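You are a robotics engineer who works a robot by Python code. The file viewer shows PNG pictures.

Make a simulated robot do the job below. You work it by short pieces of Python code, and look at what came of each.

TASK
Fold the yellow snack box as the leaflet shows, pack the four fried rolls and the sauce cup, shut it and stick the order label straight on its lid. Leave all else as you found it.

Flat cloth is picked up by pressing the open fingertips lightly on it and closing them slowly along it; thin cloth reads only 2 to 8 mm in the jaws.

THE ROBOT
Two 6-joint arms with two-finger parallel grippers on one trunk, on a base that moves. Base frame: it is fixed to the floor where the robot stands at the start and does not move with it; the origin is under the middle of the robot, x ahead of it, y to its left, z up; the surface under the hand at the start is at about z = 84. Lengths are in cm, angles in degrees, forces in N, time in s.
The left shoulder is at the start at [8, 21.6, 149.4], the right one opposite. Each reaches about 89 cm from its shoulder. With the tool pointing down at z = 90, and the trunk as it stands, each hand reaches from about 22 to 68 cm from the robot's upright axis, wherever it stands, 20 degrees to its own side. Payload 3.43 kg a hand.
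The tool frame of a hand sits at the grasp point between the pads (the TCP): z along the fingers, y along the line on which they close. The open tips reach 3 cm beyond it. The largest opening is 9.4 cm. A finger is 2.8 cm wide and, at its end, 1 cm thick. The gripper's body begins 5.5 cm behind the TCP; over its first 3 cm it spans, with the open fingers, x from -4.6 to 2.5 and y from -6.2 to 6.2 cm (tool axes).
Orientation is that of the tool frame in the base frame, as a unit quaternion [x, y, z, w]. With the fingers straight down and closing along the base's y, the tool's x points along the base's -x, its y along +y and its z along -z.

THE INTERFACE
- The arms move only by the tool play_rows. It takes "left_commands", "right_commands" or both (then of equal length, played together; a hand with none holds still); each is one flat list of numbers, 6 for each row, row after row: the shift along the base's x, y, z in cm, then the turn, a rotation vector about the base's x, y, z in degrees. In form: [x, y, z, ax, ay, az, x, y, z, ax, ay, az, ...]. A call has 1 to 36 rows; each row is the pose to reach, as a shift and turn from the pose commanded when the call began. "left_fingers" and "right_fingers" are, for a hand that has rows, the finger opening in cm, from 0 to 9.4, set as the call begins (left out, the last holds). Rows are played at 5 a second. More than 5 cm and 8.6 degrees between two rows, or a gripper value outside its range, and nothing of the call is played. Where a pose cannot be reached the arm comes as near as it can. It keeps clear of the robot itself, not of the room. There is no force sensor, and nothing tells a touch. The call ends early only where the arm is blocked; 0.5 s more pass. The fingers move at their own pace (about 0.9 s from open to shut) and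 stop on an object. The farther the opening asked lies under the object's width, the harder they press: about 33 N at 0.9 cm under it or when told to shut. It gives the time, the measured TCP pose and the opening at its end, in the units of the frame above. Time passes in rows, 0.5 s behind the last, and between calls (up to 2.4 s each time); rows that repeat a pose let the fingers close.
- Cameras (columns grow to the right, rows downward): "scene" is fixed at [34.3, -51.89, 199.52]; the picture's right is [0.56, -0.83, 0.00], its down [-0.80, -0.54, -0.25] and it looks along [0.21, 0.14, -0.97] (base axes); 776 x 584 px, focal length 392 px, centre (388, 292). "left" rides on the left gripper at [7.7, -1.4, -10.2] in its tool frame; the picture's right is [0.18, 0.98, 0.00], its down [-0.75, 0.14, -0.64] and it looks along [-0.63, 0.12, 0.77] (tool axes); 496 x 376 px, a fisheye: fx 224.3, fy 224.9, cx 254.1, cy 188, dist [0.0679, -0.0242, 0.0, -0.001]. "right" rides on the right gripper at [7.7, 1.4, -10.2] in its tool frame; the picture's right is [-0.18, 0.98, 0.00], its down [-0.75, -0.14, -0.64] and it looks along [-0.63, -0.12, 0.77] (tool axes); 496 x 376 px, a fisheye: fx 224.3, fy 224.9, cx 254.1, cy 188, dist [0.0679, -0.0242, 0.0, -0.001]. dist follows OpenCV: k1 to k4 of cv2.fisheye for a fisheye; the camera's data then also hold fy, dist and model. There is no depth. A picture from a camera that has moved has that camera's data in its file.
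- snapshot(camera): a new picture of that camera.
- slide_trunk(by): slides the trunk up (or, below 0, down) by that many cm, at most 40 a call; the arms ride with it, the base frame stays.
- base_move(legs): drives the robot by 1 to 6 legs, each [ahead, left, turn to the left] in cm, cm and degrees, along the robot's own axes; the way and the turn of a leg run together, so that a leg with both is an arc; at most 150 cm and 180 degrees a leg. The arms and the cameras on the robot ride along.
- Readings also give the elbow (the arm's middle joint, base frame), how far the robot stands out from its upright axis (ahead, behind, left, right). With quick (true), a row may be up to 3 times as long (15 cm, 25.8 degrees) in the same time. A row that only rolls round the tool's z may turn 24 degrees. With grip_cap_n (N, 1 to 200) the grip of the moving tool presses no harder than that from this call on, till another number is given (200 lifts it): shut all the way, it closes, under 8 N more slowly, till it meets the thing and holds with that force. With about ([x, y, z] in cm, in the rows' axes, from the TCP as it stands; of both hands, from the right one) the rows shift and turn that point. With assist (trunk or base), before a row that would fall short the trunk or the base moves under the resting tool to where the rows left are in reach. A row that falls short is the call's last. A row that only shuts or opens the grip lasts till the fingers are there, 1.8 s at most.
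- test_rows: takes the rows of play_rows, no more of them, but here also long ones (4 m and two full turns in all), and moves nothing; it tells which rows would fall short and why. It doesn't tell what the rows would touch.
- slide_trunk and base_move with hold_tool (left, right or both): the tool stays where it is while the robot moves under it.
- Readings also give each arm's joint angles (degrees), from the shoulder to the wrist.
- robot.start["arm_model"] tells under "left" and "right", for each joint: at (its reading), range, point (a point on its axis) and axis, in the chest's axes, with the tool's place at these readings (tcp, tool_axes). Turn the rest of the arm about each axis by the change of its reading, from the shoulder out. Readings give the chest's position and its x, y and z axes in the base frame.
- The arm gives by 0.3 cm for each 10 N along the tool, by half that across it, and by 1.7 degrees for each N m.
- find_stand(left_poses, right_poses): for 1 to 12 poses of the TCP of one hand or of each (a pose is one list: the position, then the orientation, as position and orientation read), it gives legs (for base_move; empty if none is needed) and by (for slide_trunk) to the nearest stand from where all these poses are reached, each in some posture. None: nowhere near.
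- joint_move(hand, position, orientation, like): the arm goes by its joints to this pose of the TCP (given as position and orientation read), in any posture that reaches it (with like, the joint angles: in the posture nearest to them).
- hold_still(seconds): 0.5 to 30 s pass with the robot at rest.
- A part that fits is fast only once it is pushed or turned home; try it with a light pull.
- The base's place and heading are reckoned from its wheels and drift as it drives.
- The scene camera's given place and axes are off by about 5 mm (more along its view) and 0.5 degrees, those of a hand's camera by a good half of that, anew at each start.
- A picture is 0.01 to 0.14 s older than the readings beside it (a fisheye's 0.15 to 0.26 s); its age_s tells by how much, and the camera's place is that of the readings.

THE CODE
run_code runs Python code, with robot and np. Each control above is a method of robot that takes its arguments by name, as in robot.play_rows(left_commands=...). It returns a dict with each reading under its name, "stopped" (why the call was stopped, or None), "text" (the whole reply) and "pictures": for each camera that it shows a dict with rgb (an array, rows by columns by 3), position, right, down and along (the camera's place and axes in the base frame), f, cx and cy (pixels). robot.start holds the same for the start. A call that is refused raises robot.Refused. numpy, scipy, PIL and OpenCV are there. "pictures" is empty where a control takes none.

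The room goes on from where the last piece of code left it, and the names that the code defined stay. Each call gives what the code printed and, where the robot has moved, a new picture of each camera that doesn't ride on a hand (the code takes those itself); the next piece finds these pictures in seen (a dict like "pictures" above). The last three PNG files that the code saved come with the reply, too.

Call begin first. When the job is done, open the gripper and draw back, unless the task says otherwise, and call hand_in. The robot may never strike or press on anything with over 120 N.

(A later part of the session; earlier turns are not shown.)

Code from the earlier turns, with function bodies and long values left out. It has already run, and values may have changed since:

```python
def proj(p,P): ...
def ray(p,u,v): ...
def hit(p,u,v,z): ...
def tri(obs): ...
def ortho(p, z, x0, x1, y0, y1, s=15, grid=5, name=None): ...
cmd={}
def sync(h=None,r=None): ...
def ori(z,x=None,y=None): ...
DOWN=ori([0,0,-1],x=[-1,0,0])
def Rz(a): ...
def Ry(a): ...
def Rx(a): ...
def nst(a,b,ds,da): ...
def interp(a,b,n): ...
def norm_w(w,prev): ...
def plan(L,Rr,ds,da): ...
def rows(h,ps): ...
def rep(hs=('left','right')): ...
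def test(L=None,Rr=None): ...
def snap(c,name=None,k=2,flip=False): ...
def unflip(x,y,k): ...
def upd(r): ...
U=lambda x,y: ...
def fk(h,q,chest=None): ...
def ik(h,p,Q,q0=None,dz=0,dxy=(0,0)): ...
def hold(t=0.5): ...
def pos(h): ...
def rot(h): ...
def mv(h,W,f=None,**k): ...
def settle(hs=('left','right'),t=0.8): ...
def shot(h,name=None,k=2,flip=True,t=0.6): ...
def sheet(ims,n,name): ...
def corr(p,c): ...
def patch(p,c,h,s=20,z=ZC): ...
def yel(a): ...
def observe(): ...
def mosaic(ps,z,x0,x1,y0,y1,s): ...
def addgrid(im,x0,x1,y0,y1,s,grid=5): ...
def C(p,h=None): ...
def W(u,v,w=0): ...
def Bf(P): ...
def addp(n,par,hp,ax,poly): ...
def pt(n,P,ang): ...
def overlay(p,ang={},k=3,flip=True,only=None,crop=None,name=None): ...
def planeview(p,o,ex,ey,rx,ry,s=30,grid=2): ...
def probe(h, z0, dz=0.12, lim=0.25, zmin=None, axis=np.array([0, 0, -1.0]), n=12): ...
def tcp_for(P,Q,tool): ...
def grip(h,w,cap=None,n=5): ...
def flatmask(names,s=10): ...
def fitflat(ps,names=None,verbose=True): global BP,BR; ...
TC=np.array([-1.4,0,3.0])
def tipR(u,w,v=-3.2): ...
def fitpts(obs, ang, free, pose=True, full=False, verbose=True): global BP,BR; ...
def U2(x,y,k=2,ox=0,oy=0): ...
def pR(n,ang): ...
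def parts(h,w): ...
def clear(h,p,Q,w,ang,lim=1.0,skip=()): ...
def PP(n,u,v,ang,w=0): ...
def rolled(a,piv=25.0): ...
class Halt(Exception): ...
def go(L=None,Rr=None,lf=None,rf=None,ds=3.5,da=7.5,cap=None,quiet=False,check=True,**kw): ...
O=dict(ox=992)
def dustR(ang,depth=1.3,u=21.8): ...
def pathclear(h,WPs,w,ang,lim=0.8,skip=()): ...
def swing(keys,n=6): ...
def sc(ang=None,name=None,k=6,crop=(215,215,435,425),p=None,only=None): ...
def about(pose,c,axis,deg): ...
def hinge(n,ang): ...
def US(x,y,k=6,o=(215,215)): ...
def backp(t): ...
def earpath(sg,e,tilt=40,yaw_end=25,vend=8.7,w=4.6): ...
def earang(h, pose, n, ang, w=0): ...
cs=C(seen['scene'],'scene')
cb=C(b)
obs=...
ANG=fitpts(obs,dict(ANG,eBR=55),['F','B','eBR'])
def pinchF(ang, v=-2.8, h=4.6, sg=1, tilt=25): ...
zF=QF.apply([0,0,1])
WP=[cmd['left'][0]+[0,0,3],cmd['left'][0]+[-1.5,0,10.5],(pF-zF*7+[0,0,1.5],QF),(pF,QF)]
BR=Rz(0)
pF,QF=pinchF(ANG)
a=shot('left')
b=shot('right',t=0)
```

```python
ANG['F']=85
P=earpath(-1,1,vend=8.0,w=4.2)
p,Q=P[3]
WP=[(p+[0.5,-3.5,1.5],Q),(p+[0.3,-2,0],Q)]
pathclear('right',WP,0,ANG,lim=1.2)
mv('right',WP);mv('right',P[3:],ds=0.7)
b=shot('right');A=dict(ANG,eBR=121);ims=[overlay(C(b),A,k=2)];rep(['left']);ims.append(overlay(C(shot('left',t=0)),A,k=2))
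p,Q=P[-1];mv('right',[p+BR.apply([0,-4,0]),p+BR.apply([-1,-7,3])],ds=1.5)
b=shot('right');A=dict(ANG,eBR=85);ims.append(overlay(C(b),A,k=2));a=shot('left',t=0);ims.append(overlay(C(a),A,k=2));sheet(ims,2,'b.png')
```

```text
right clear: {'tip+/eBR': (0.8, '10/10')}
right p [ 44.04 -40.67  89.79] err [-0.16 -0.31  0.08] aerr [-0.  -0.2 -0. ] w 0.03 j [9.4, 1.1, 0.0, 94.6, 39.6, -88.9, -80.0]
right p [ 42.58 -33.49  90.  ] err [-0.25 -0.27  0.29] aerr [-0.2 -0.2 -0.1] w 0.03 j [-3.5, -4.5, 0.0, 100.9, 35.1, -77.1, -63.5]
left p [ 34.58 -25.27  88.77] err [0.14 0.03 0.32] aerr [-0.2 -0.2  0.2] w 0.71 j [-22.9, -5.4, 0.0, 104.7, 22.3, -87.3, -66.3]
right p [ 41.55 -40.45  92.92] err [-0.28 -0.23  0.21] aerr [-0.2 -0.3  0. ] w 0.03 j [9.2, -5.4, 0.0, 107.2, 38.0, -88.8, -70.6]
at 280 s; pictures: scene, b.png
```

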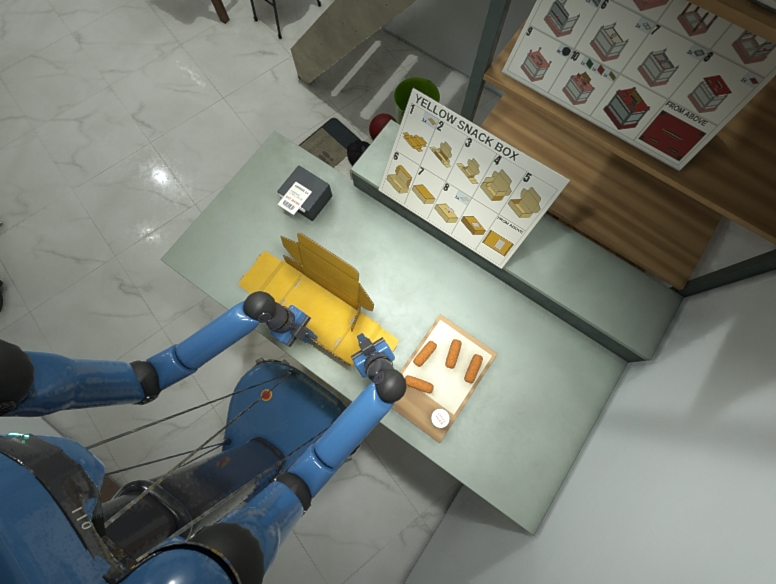

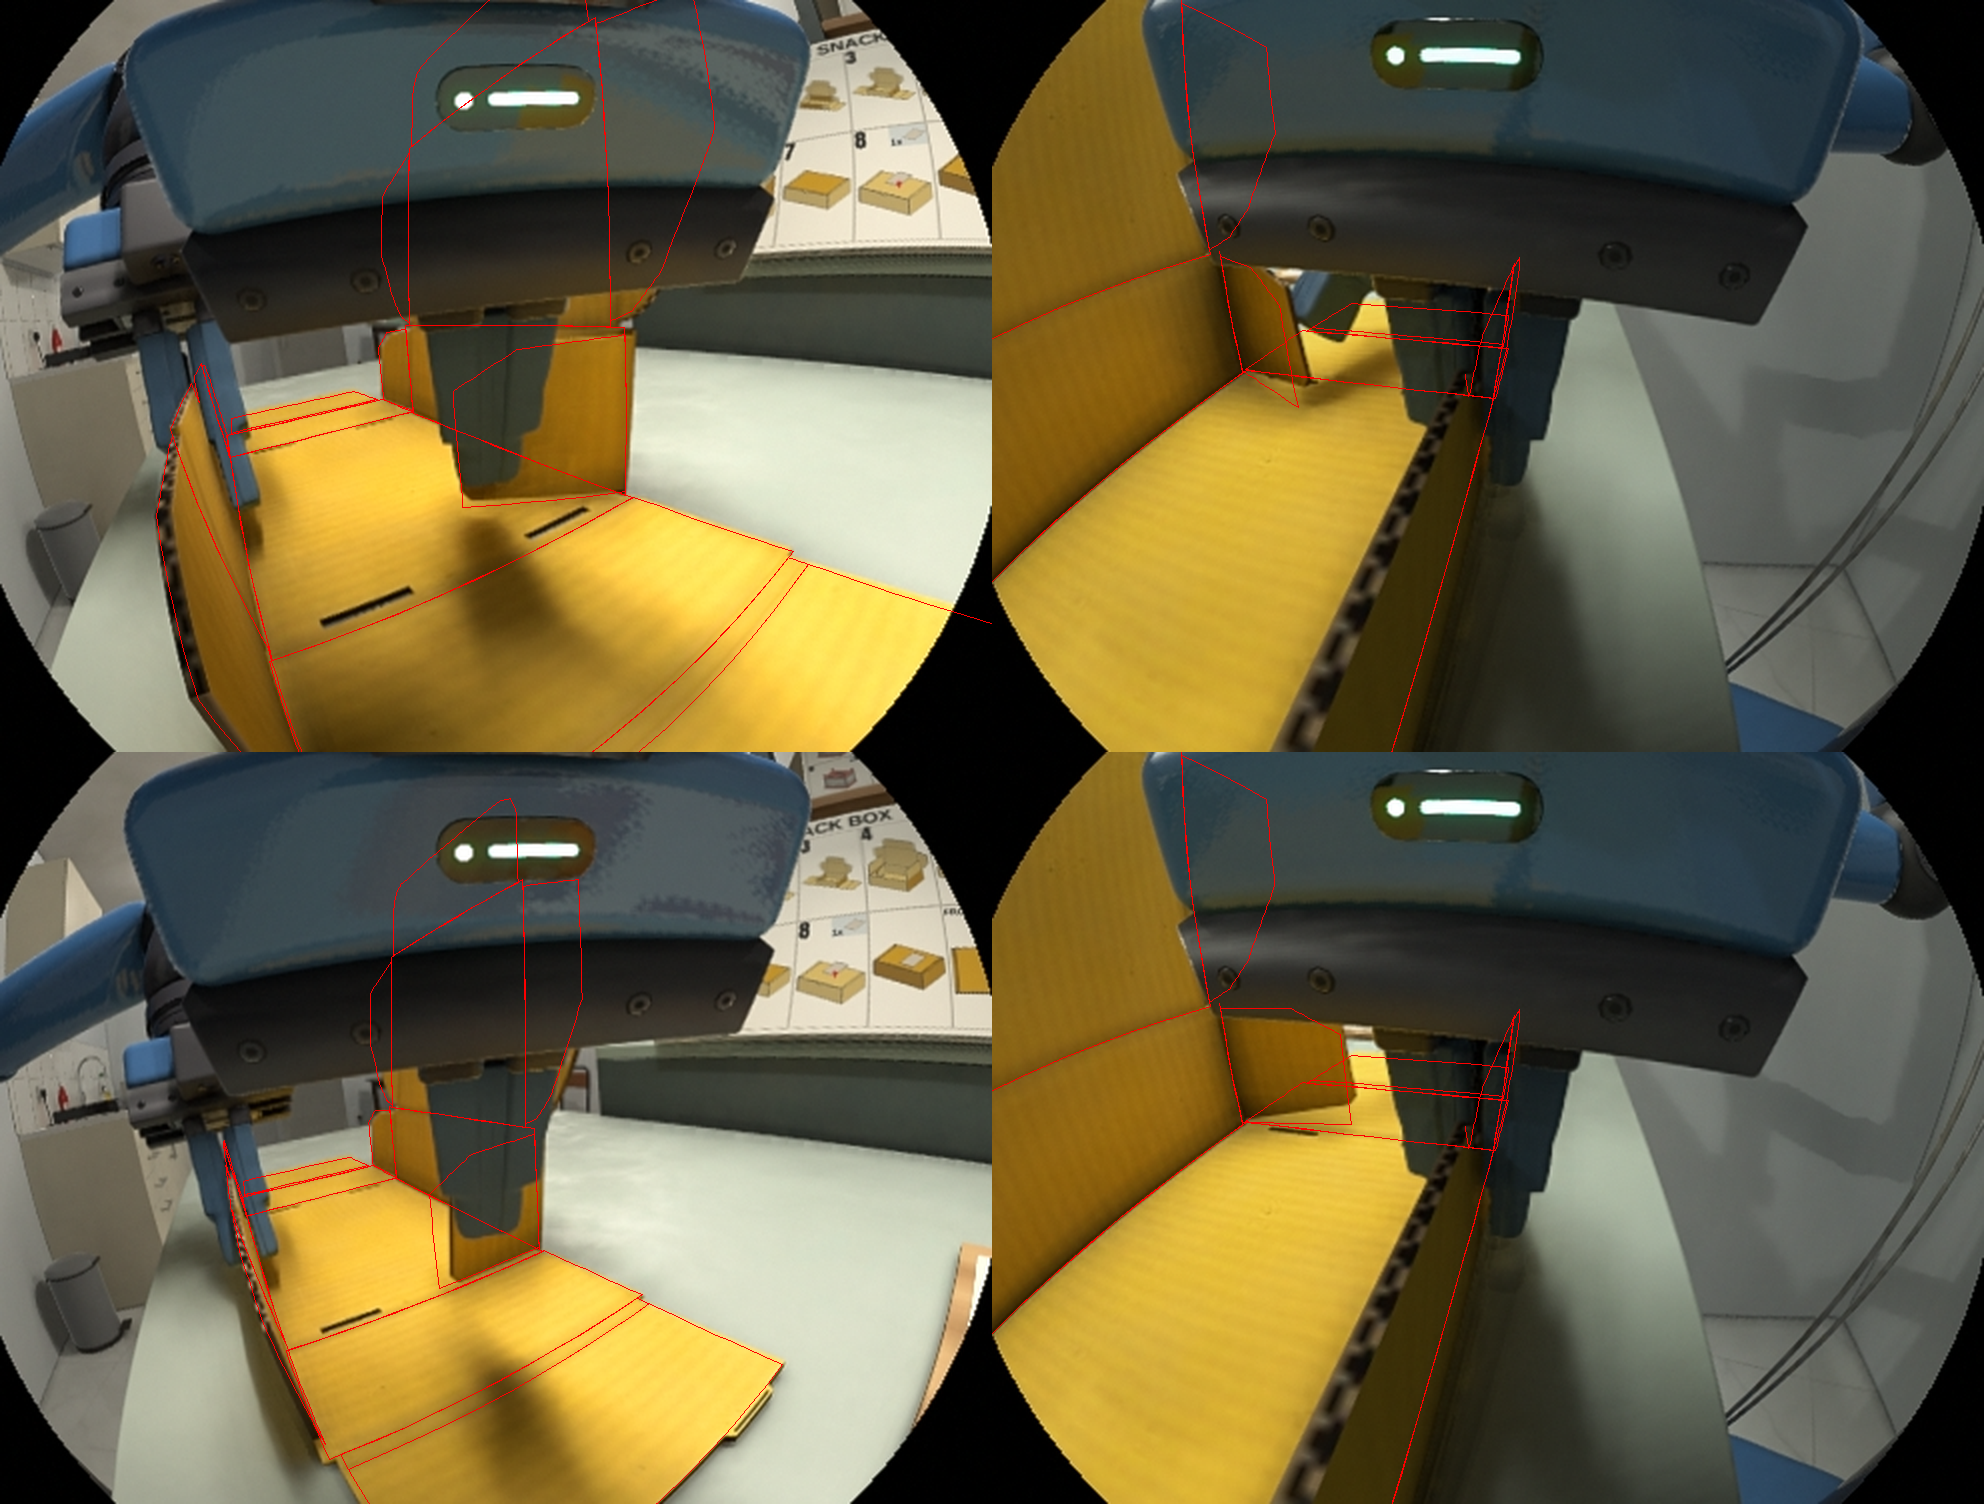

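```python
def earpath(sg,e,tilt=40,yaw_end=25,vend=7.3,w=4.2):
    out=[]
    for u,v,yw in[(10.2,14.3,0),(7.5,14.3,0),(4.5,14.3,.3),(2.8,13,.7),(2.4,11,1),(2.4,9,1),(2.7,vend,1)]:
        Q=BR*Rz(sg*yaw_end*yw*(1 if e>0 else 0))*Rz(-sg*90)*Ry(-tilt)*DOWN
        uu=e*u-(0.5 if e<0 else 0)*(1 if u>7 else 0)
        out.append((tcp_for(W(uu,sg*v,w),Q,TC),Q))
    return out
P=earpath(-1,1)
mv('right',[(P[4][0]+[0,-2,0],P[4][1])]);mv('right',P[4:],ds=0.8)
p,Q=P[-1];mv('right',[p+BR.apply([-.3,-4,0]),p+BR.apply([-1,-8,3])],ds=1.5)
ANG.update(eBR=83,B=85)
P=earpath(-1,-1);WP=[(P[0][0]+[5,-1,7],P[0][1]),(P[0][0]+[0,-1,6],P[0][1]),P[0]]
pathclear('right',WP,0,ANG,lim=1.2)
mv('right',WP);mv('right',P[1:],ds=0.8)
A=dict(ANG,eFR=120);b=shot('right');ims=[overlay(C(b),A,k=2)];rep(['left'])
p,Q=P[-1];mv('right',[p+BR.apply([.3,-4,0]),p+BR.apply([4,-9,5])],ds=1.5)
b=shot('right');ANG['eFR']=83;ims.append(overlay(C(b),ANG,k=2));a=shot('left',t=0);ims.append(overlay(C(a),ANG,k=2));sheet(ims,2,'b.png')
sc(ANG,'a.png',crop=(215,190,435,400))
```

```text
right p [ 42.81 -38.51  89.84] err [-0.32 -0.29  0.13] aerr [-0.2 -0.3  0. ] w 0.03 j [5.5, -4.0, 0.0, 100.2, 37.5, -82.3, -71.1]
right p [ 43.19 -32.69  89.88] err [-0.24 -0.17  0.17] aerr [-0.2 -0.2 -0.1] w 0.03 j [-4.6, -3.5, 0.0, 99.8, 34.8, -76.3, -62.7]
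right p [ 42.17 -40.6   92.79] err [-0.26 -0.08  0.08] aerr [-0.2 -0.2 -0.1] w 0.03 j [9.3, -4.4, 0.0, 106.0, 38.1, -88.8, -70.7]
right clear: {}
right p [ 31.33 -39.78  89.98] err [0.03 0.02 0.27] aerr [-0.2 -0.4  0. ] w 0.03 j [12.1, -12.6, 0.0, 108.7, 40.0, -102.2, -95.5]
right p [ 39.1  -32.95  89.86] err [-0.2  -0.15  0.15] aerr [-0.1 -0.3 -0. ] w 0.03 j [-1.8, -1.3, 0.0, 97.4, 39.9, -93.3, -84.7]
left p [ 34.54 -25.27  88.76] err [0.1  0.03 0.31] aerr [-0.2 -0.2 -0. ] w 0.71 j [-22.9, -5.6, 0.0, 104.9, 22.3, -87.2, -66.3]
right p [ 43.16 -41.79  94.87] err [-0.14  0.01  0.16] aerr [-0.1 -0.3 -0. ] w 0.03 j [11.4, 6.7, 0.0, 97.1, 41.3, -107.6, -89.7]
at 295 s; pictures: scene, b.png, a.png
```

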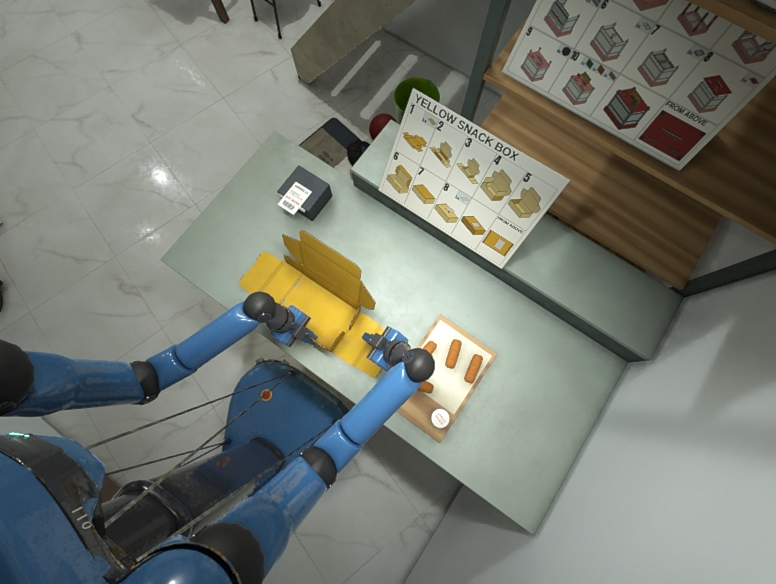

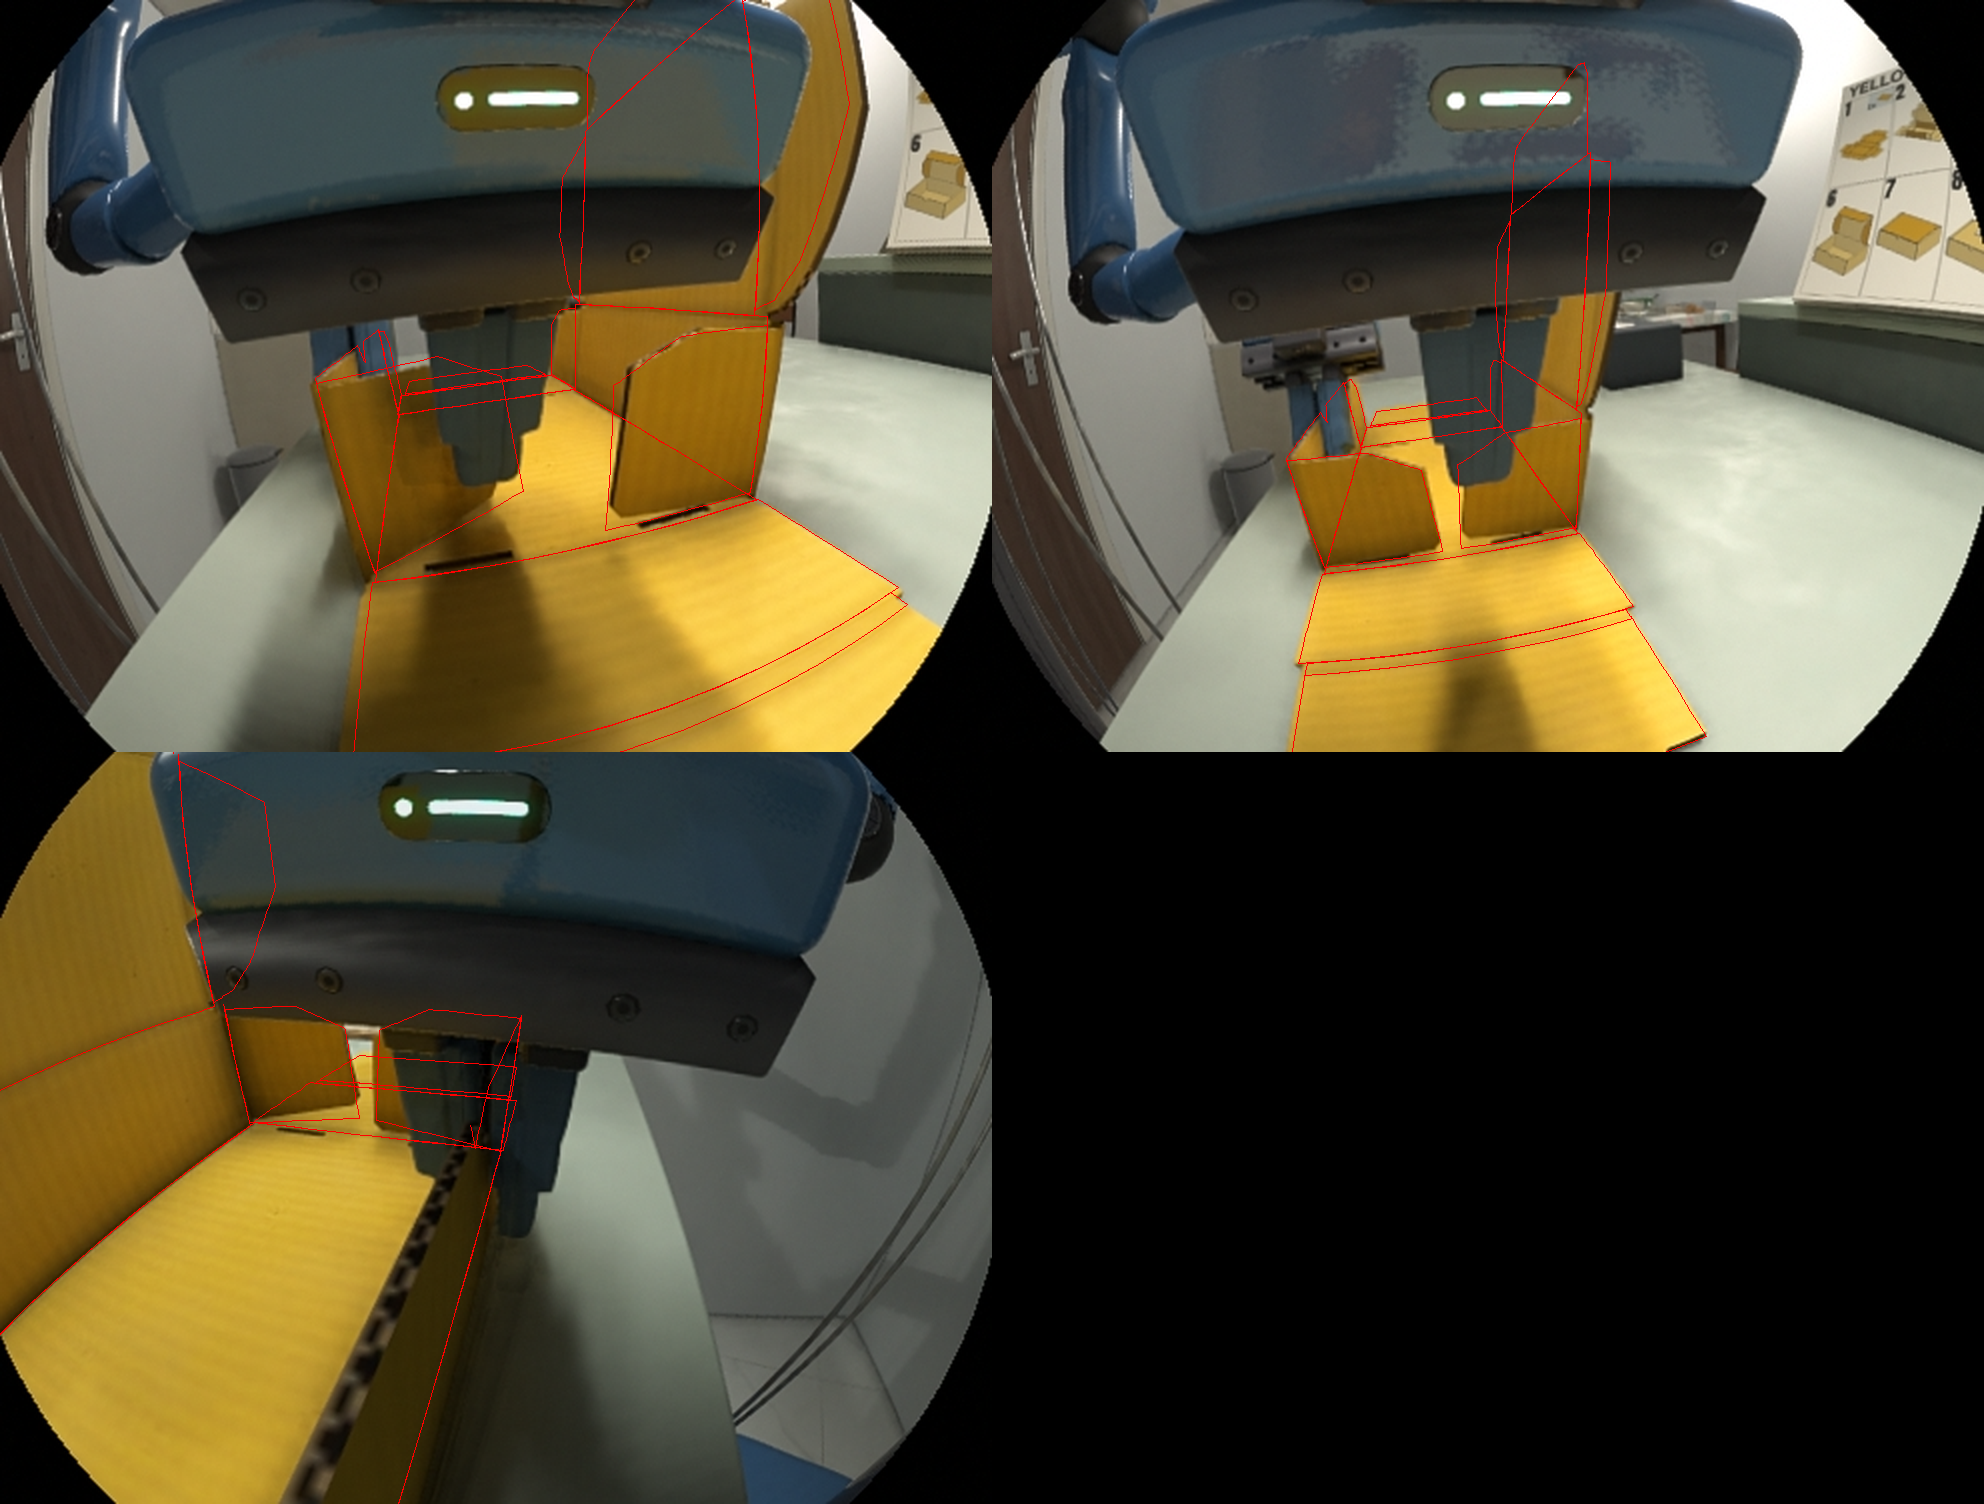

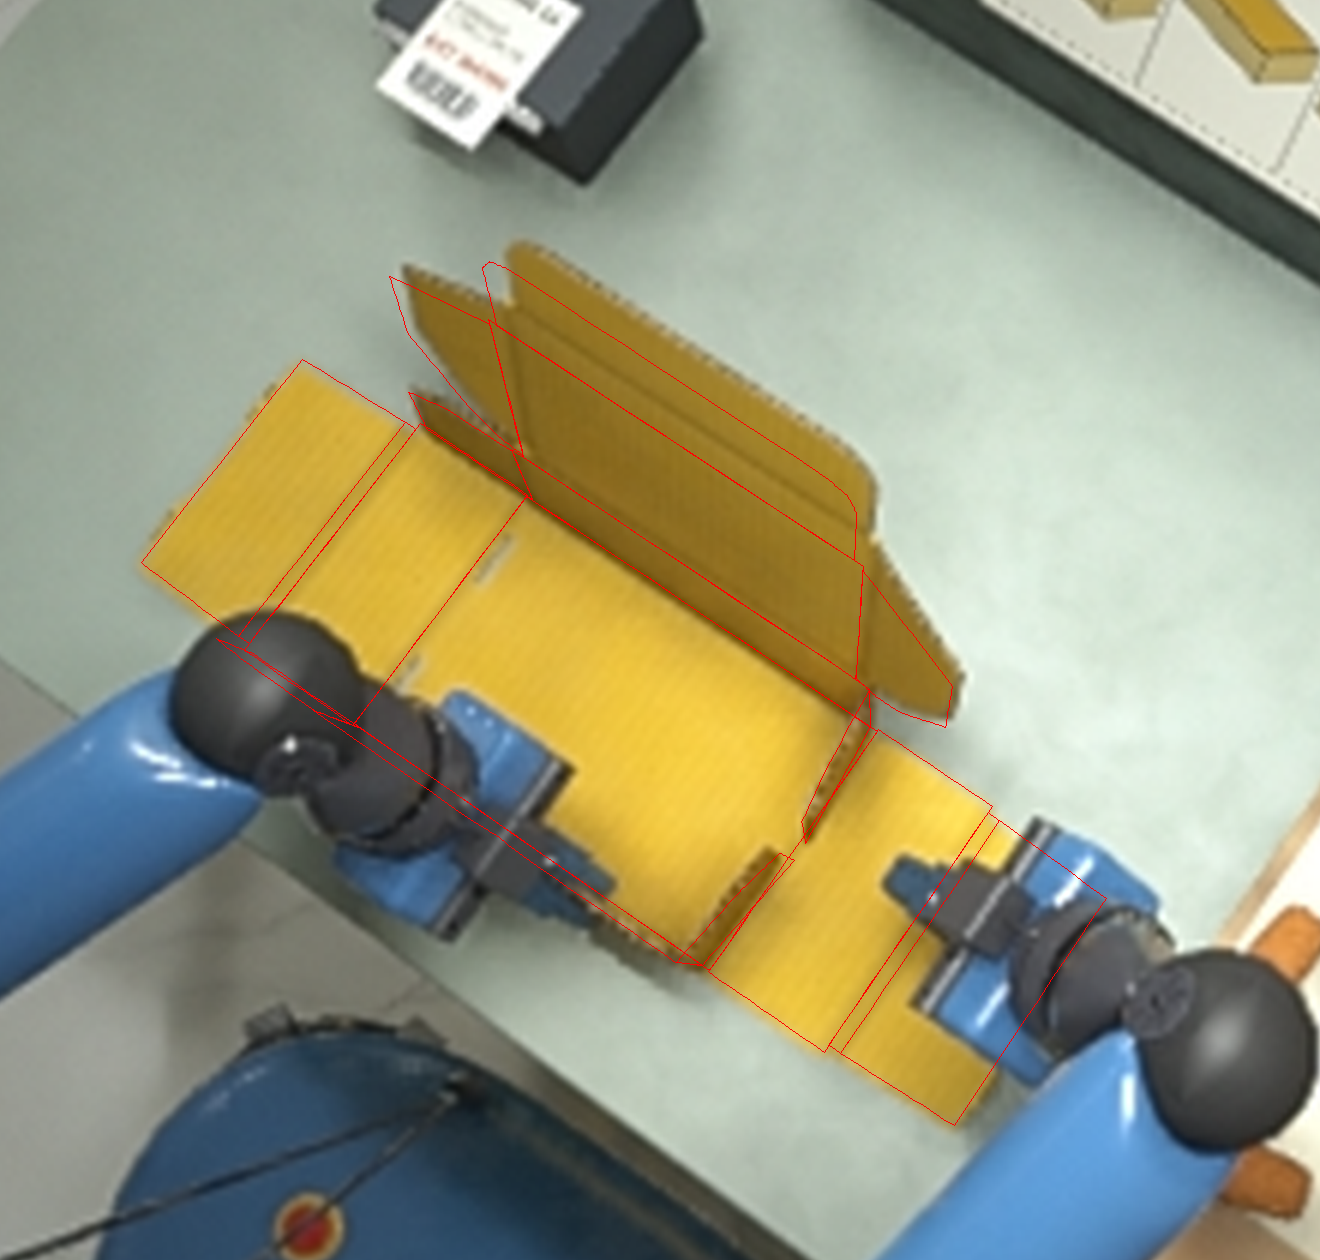

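```python
ANG.update(eFR=89,B=81.5,lid=-4,F=85)
mv('left',[cmd['left'][0]+[0,0,0.25]]);grip('left',3.5)
p,Q=cmd['left'];zF=Q.apply([0,0,1])
PL=earpath(1,1)
WP=[p-zF*7+[0,0,1],(W(-2,21,13),PL[0][1])]
pathclear('left',WP,3.5,ANG,lim=1.2);mv('left',WP)
pF,QF=pinchF(ANG,v=2.8,sg=-1);zF=QF.apply([0,0,1])
WP=[cmd['right'][0]+[-3,0,4],(pF-zF*7+[0,0,1.5],QF),(pF,QF)]
pathclear('right',WP,3.5,ANG,lim=1.2);mv('right',WP,f=3.5)
b=shot('right');a=shot('left',t=0);sheet([overlay(C(a),ANG,k=2),overlay(C(b),ANG,k=2)],2,'b.png')
```

```text
left p [ 34.53 -25.22  88.77] err [0.09 0.08 0.07] aerr [-0.3 -0.1  0. ] w 0.71 j [-22.8, -5.6, 0.0, 105.0, 22.4, -87.4, -66.3]
left width 3.49 t 297.3 
left clear: {}
Traceback (most recent call last):
  File "code61", line 7, in <module>
    pathclear('left',WP,3.5,ANG,lim=1.2);mv('left',WP)
                                         ~~^^^^^^^^^^^
  File "code11", line 8, in mv
    return go(L=W,lf=f,**k) if h=='left' else go(Rr=W,rf=f,**k)
           ~~^^^^^^^^^^^^^^
  File "code40", line 16, in go
    if 'every row is in reach' not in t: raise Halt('not played (%d of %d): '%(i,n)+t)
                                         ^^^^^^^^^^^^^^^^^^^^^^^^^^^^^^^^^^^^^^^^^^^^^
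Halt: not played (0 of 10): left hand would fall short: row 9, 10 (row 9: joint 5 at its end (1 is at the shoulder); short by 0.6 cm and 0.0 degrees; the last pose is in reach with the trunk moved by 5.0 cm; with assist the robot looks for a place from which the rows are in reach)
at 297 s; pictures: scene
```

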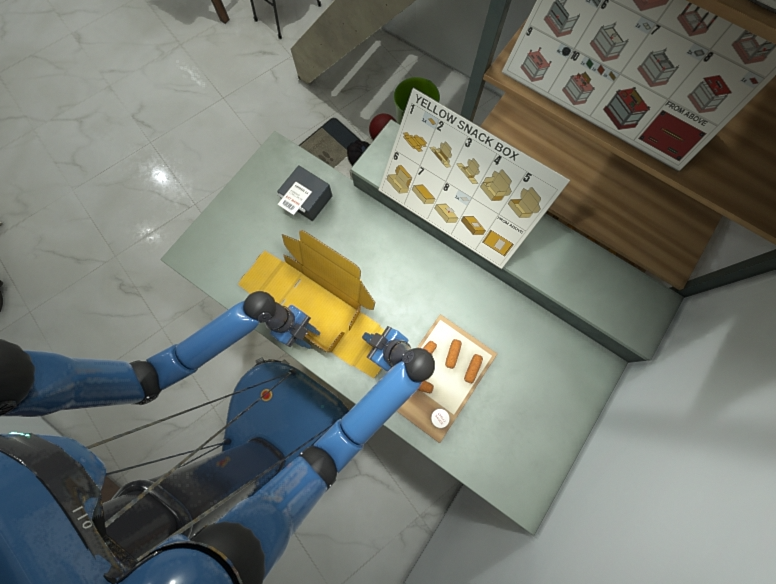

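```python
p,Q=cmd['left'];zF=Q.apply([0,0,1])
WP=[p-zF*7+[0,0,1],(W(-3,12,12),Rz(15)*PL[0][1]),(W(-1,20,9.5),Rz(15)*PL[0][1])]
pathclear('left',WP,3.5,ANG,lim=1.2);mv('left',WP)
pF,QF=pinchF(ANG,v=2.8,sg=-1);zF=QF.apply([0,0,1])
WP=[cmd['right'][0]+[-3,3,3],(pF-zF*7+[0,0,1.5],QF),(pF,QF)]
pathclear('right',WP,3.5,ANG,lim=1.2);mv('right',WP,f=3.5)
b=shot('right');a=shot('left',t=0);sheet([overlay(C(a),ANG,k=2),overlay(C(b),ANG,k=2)],2,'b.png')
```

```text
left clear: {}
left p [40.93 -2.61 93.62] err [-0.07 -0.11  0.01] aerr [-0.1 -0.3  0.1] w 3.49 j [23.3, 1.2, 0.0, 101.2, 41.3, -104.5, -88.3]
right clear: {'tip+/table': (1.1, '33/33')}
right p [ 34.03 -19.61  88.82] err [-0.17  0.09  0.15] aerr [ 0.1 -0.2 -0.1] w 3.5 j [-33.7, -2.7, 0.0, 102.1, 18.1, -81.1, -57.2]
at 303 s; pictures: scene, b.png
```

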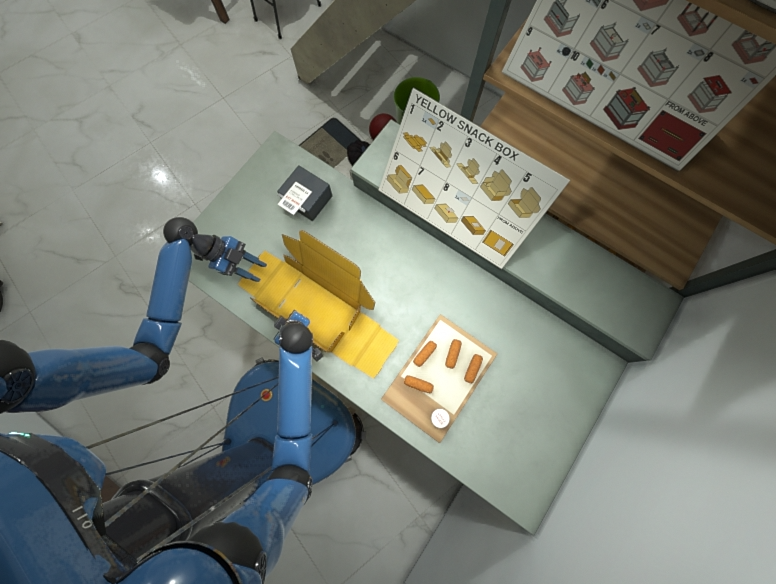

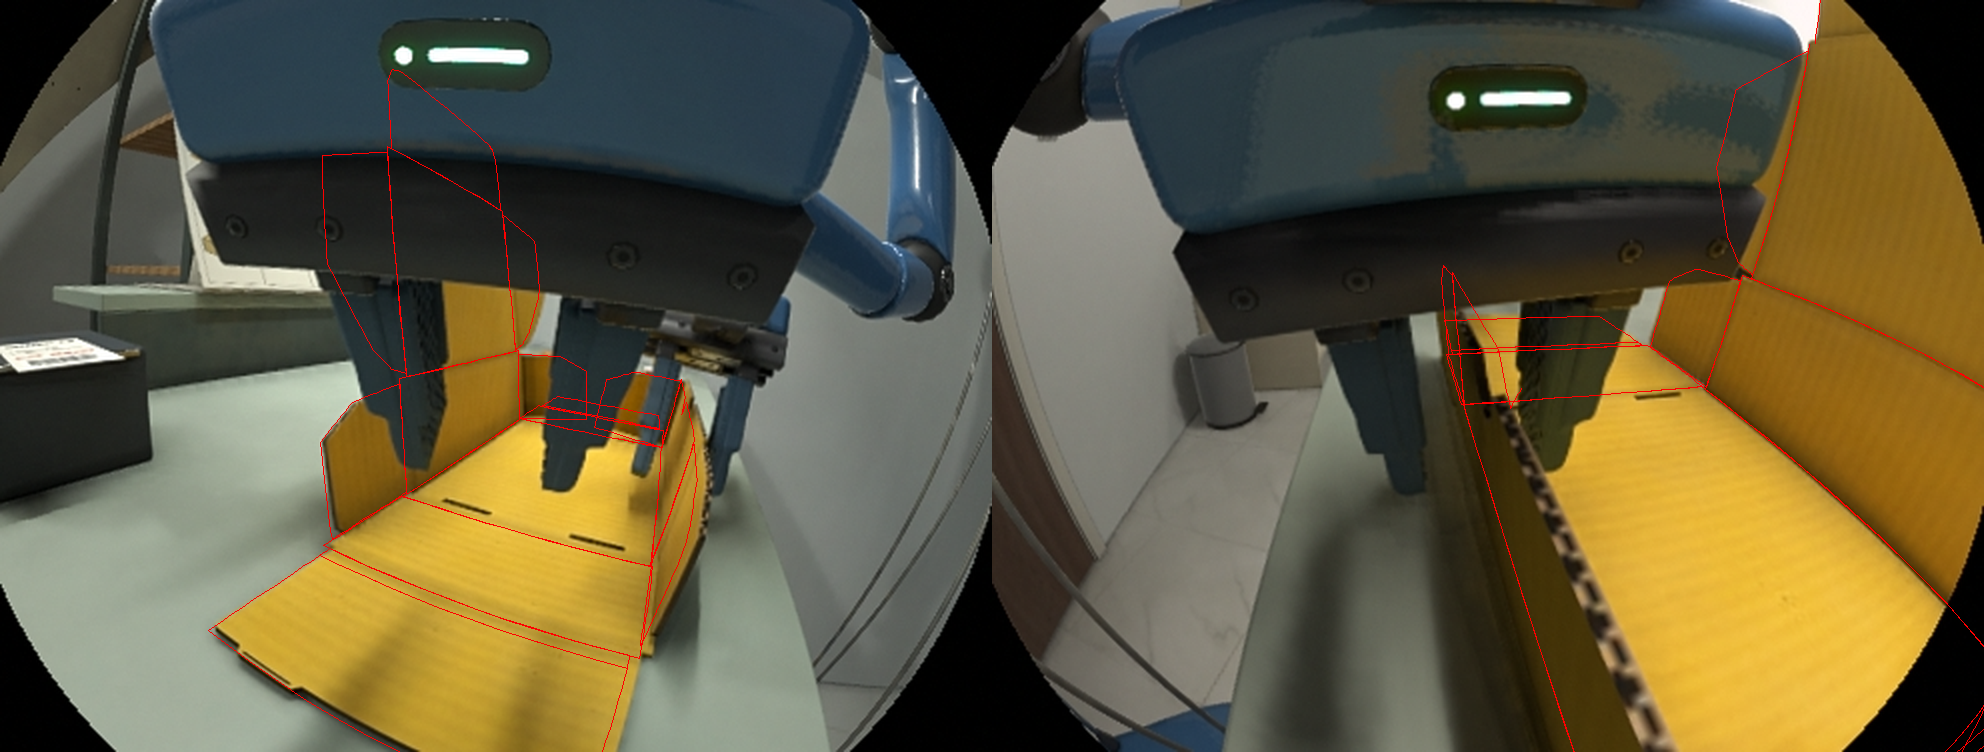

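```python
grip('right',0,cap=200,n=6)
mv('right',[pinchF(dict(ANG,F=87),v=2.8,sg=-1)]);mv('right',[cmd['right'][0]+[0,0,-0.3]])
P=earpath(1,-1,vend=7.5);WP=[(P[0][0]+[3,2,5],P[0][1]),(P[0][0]+[-0.3,1,4],P[0][1]),(P[0][0]+[-0.3,0,0],P[0][1])]
pathclear('left',WP,0,ANG,lim=1.2)
mv('left',WP,f=0);mv('left',P[1:],ds=0.8)
A=dict(ANG,eFL=120);a=shot('left');ims=[overlay(C(a),A,k=2)];rep(['right'])
p,Q=P[-1];mv('left',[p+BR.apply([.3,4,0]),p+BR.apply([2,12,4])],ds=1.5)
ANG['eFL']=85
P=[(p+[0.4,0,0],Q) for p,Q in earpath(1,1,vend=7.3)]
WP=[(P[0][0]+[-6,6,4],P[0][1]),(P[0][0]+[0.3,6,2],P[0][1]),(P[0][0]+[0.3,0,0],P[0][1])]
pathclear('left',WP,0,ANG,lim=1.5)
print(np.round(P[0][0]+P[0][1].apply([8.6,-1.6,-11.3]),1))
a=shot('left');ims.append(overlay(C(a),ANG,k=2));sheet(ims,2,'b.png')
```

```text
right width 0.69 t 305.2 
right p [ 34.22 -19.6   88.79] err [-0.14  0.1   0.1 ] aerr [ 0.1 -0.5 -0.1] w 0.68 j [-33.0, -1.8, 0.0, 101.3, 19.2, -82.8, -57.2]
right p [ 34.19 -19.6   88.79] err [-0.17  0.1   0.4 ] aerr [ 0.2 -0.6 -0.1] w 0.69 j [-33.1, -1.9, 0.0, 101.2, 19.1, -82.6, -57.3]
left clear: {}
Traceback (most recent call last):
  File "code63", line 6, in <module>
    mv('left',WP,f=0);mv('left',P[1:],ds=0.8)
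    ~~^^^^^^^^^^^^^^^
  File "code11", line 8, in mv
    return go(L=W,lf=f,**k) if h=='left' else go(Rr=W,rf=f,**k)
           ~~^^^^^^^^^^^^^^
  File "code40", line 16, in go
    if 'every row is in reach' not in t: raise Halt('not played (%d of %d): '%(i,n)+t)
                                         ^^^^^^^^^^^^^^^^^^^^^^^^^^^^^^^^^^^^^^^^^^^^^
Halt: not played (0 of 6): left hand would fall short: row 2, 3, 4 (row 2: joint 5 at its end (1 is at the shoulder); short by 0.9 cm and 2.0 degrees; another posture of the arm reaches the last pose; with assist the robot looks for a place from which the rows are in reach)
at 307 s; pictures: scene
```

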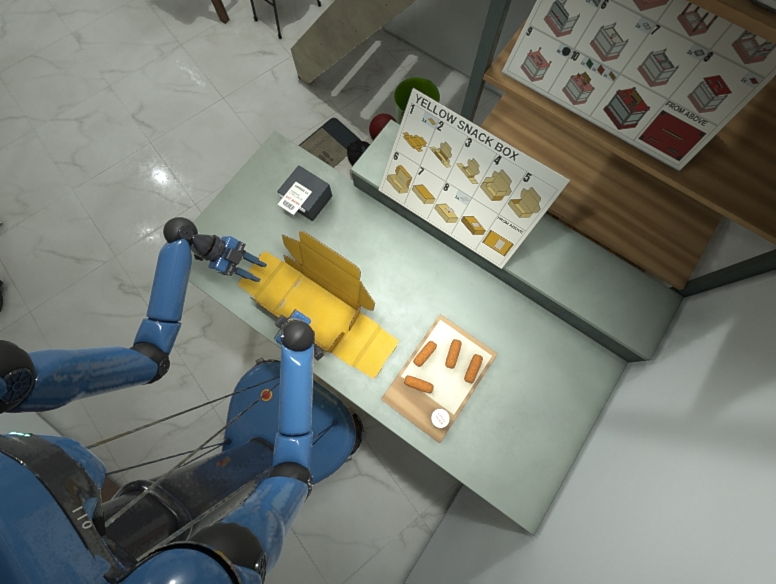

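```python
def yawtip(pose,a):
    c=pose[0]+pose[1].apply(TC);return about(pose,c,[0,0,1],a)
P=earpath(1,-1,vend=7.5);P=[yawtip(w_,a) for w_,a in zip(P,[15,15,15,12,8,4,0])]
WP=[(P[0][0]+[3,3,5],P[0][1]),(P[0][0]+[-0.3,2,4],P[0][1]),(P[0][0]+[-0.3,0,0],P[0][1])]
pathclear('left',WP,0,ANG,lim=1.2)
mv('left',WP,f=0);mv('left',P[1:],ds=0.8)
A=dict(ANG,eFL=120);a=shot('left');ims=[overlay(C(a),A,k=2)];rep(['right'])
p,Q=P[-1];mv('left',[p+BR.apply([.3,4,0]),(p+BR.apply([3,12,3]),Rz(10)*Q)],ds=1.5)
ANG['eFL']=85
P=[(p+[0.4,0,0],Q) for p,Q in earpath(1,1,vend=7.3)]
WP=[(P[0][0]+[-5,6,3],P[0][1]),(P[0][0]+[0.3,6,2],P[0][1]),(P[0][0]+[0.3,0,0],P[0][1])]
pathclear('left',WP,0,ANG,lim=1.5)
print(np.round(P[0][0]+P[0][1].apply([8.6,-1.6,-11.3]),1))
a=shot('left');ims.append(overlay(C(a),ANG,k=2));sheet(ims,2,'b.png')
```

```text
left clear: {}
left p [30.13 -5.29 89.67] err [-0.09  0.01 -0.04] aerr [-0.1 -0.4  0. ] w 0.0 j [27.1, -16.3, 0.0, 111.1, 40.1, -101.2, -96.4]
left p [ 39.23 -12.04  89.61] err [-0.07 -0.04 -0.1 ] aerr [ 0.1 -0.2  0.2] w 0.0 j [8.4, -0.3, 0.0, 95.9, 40.2, -99.6, -92.9]
right p [ 34.18 -19.6   88.79] err [-0.18  0.1   0.4 ] aerr [ 0.2 -0.6 -0.1] w 0.68 j [-33.1, -1.9, 0.0, 101.3, 19.1, -82.6, -57.3]
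left p [4.22e+01 2.00e-02 9.26e+01] err [-0.1   0.02 -0.11] aerr [-0.5 -0.2  0.1] w 0.0 j [25.6, 6.4, 0.0, 93.4, 40.9, -107.3, -95.5]
left clear: {'fin-/eBL': (1.3, '19/19')}
[51.   8.7 92.8]
at 317 s; pictures: scene, b.png
```

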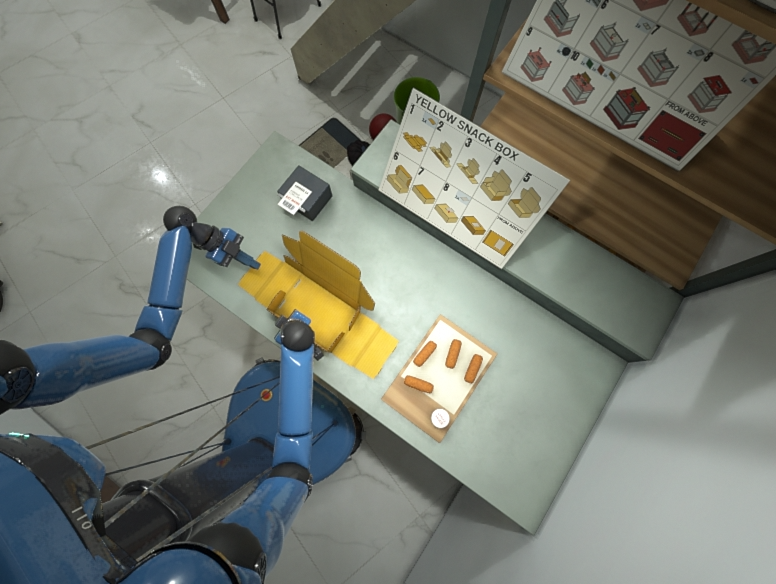

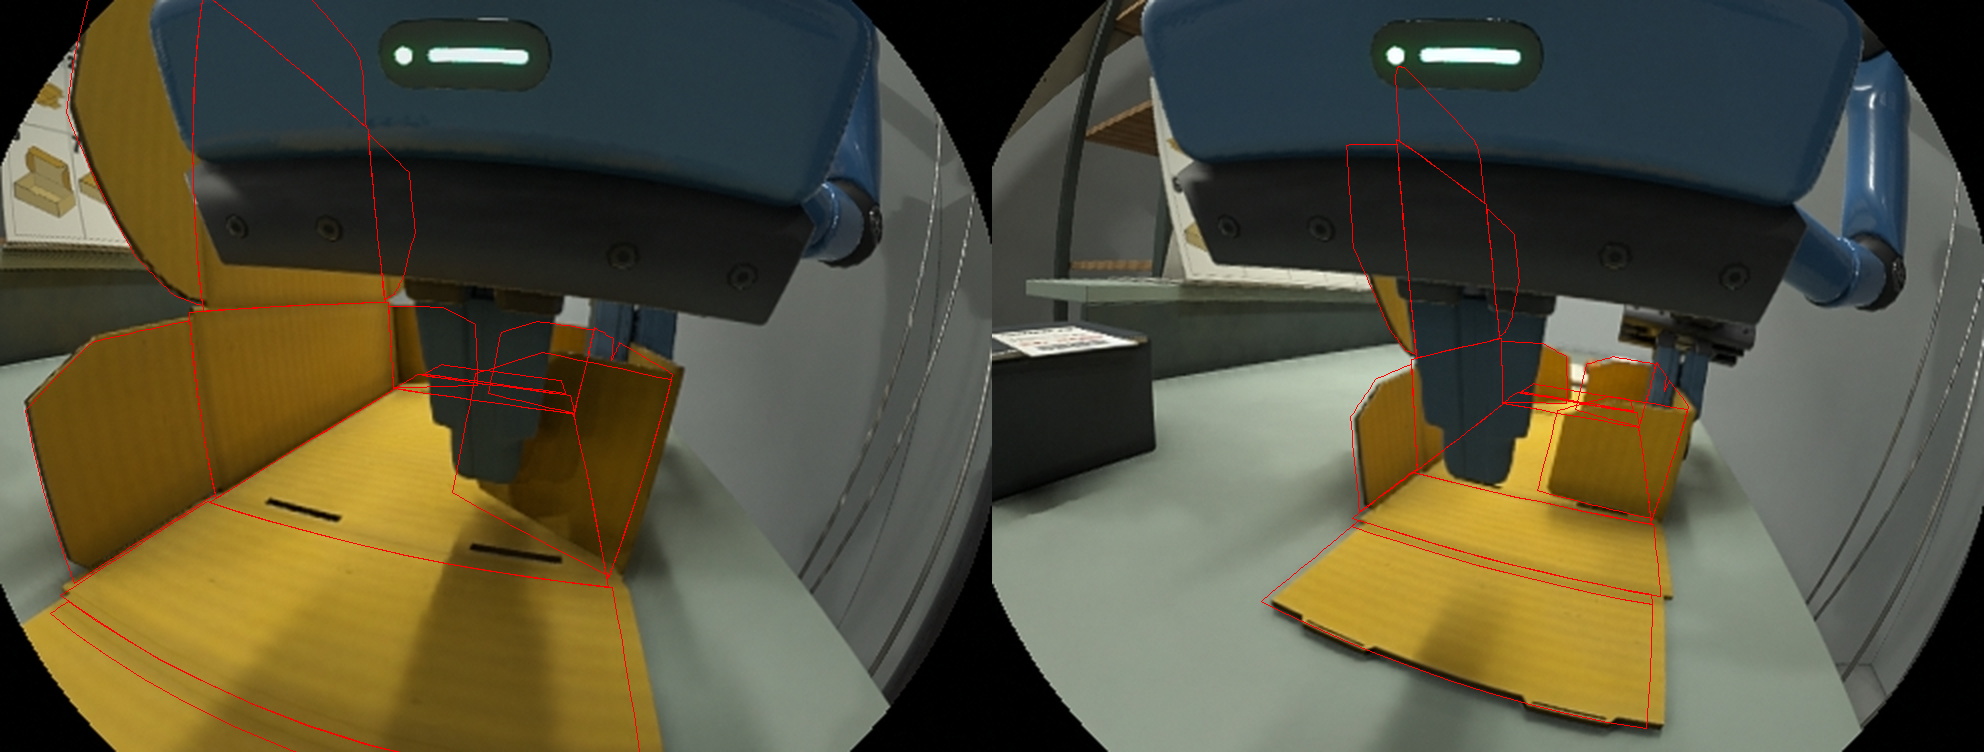

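```python
ANG['eFL']=88
mv('left',WP);mv('left',P[1:],ds=0.8)
A=dict(ANG,eBL=120);a=shot('left');ims=[overlay(C(a),A,k=2)];rep(['right'])
p,Q=P[-1];mv('left',[p+BR.apply([-.3,4,0]),p+BR.apply([-1,11,4])],ds=1.5)
ANG['eBL']=85
a=shot('left');ims.append(overlay(C(a),ANG,k=2));b=shot('right',t=0);ims.append(overlay(C(b),ANG,k=2));sheet(ims,2,'b.png');sc(ANG,'a.png',crop=(215,190,435,400))
```

```text
left p [52.96 -5.21 89.6 ] err [ 0.06 -0.01 -0.11] aerr [ 0.2 -0.   0.2] w 0.0 j [13.8, 25.1, 0.0, 61.5, 38.9, -96.1, -102.8]
left p [ 43.9  -12.35  89.6 ] err [ 0.07  0.13 -0.11] aerr [ 0.2 -0.3 -0. ] w 0.0 j [5.9, -2.2, 0.0, 98.1, 37.7, -82.4, -71.6]
right p [ 34.19 -19.63  88.79] err [-0.17  0.07  0.4 ] aerr [ 0.1 -0.4 -0.1] w 0.68 j [-32.9, -1.8, 0.0, 101.2, 19.2, -82.8, -57.4]
left p [42.61 -1.34 93.63] err [-0.22  0.14 -0.08] aerr [-0.  -0.3 -0.1] w 0.0 j [23.9, 0.9, 0.0, 101.8, 40.6, -98.8, -81.2]
at 327 s; pictures: scene, b.png, a.png
```

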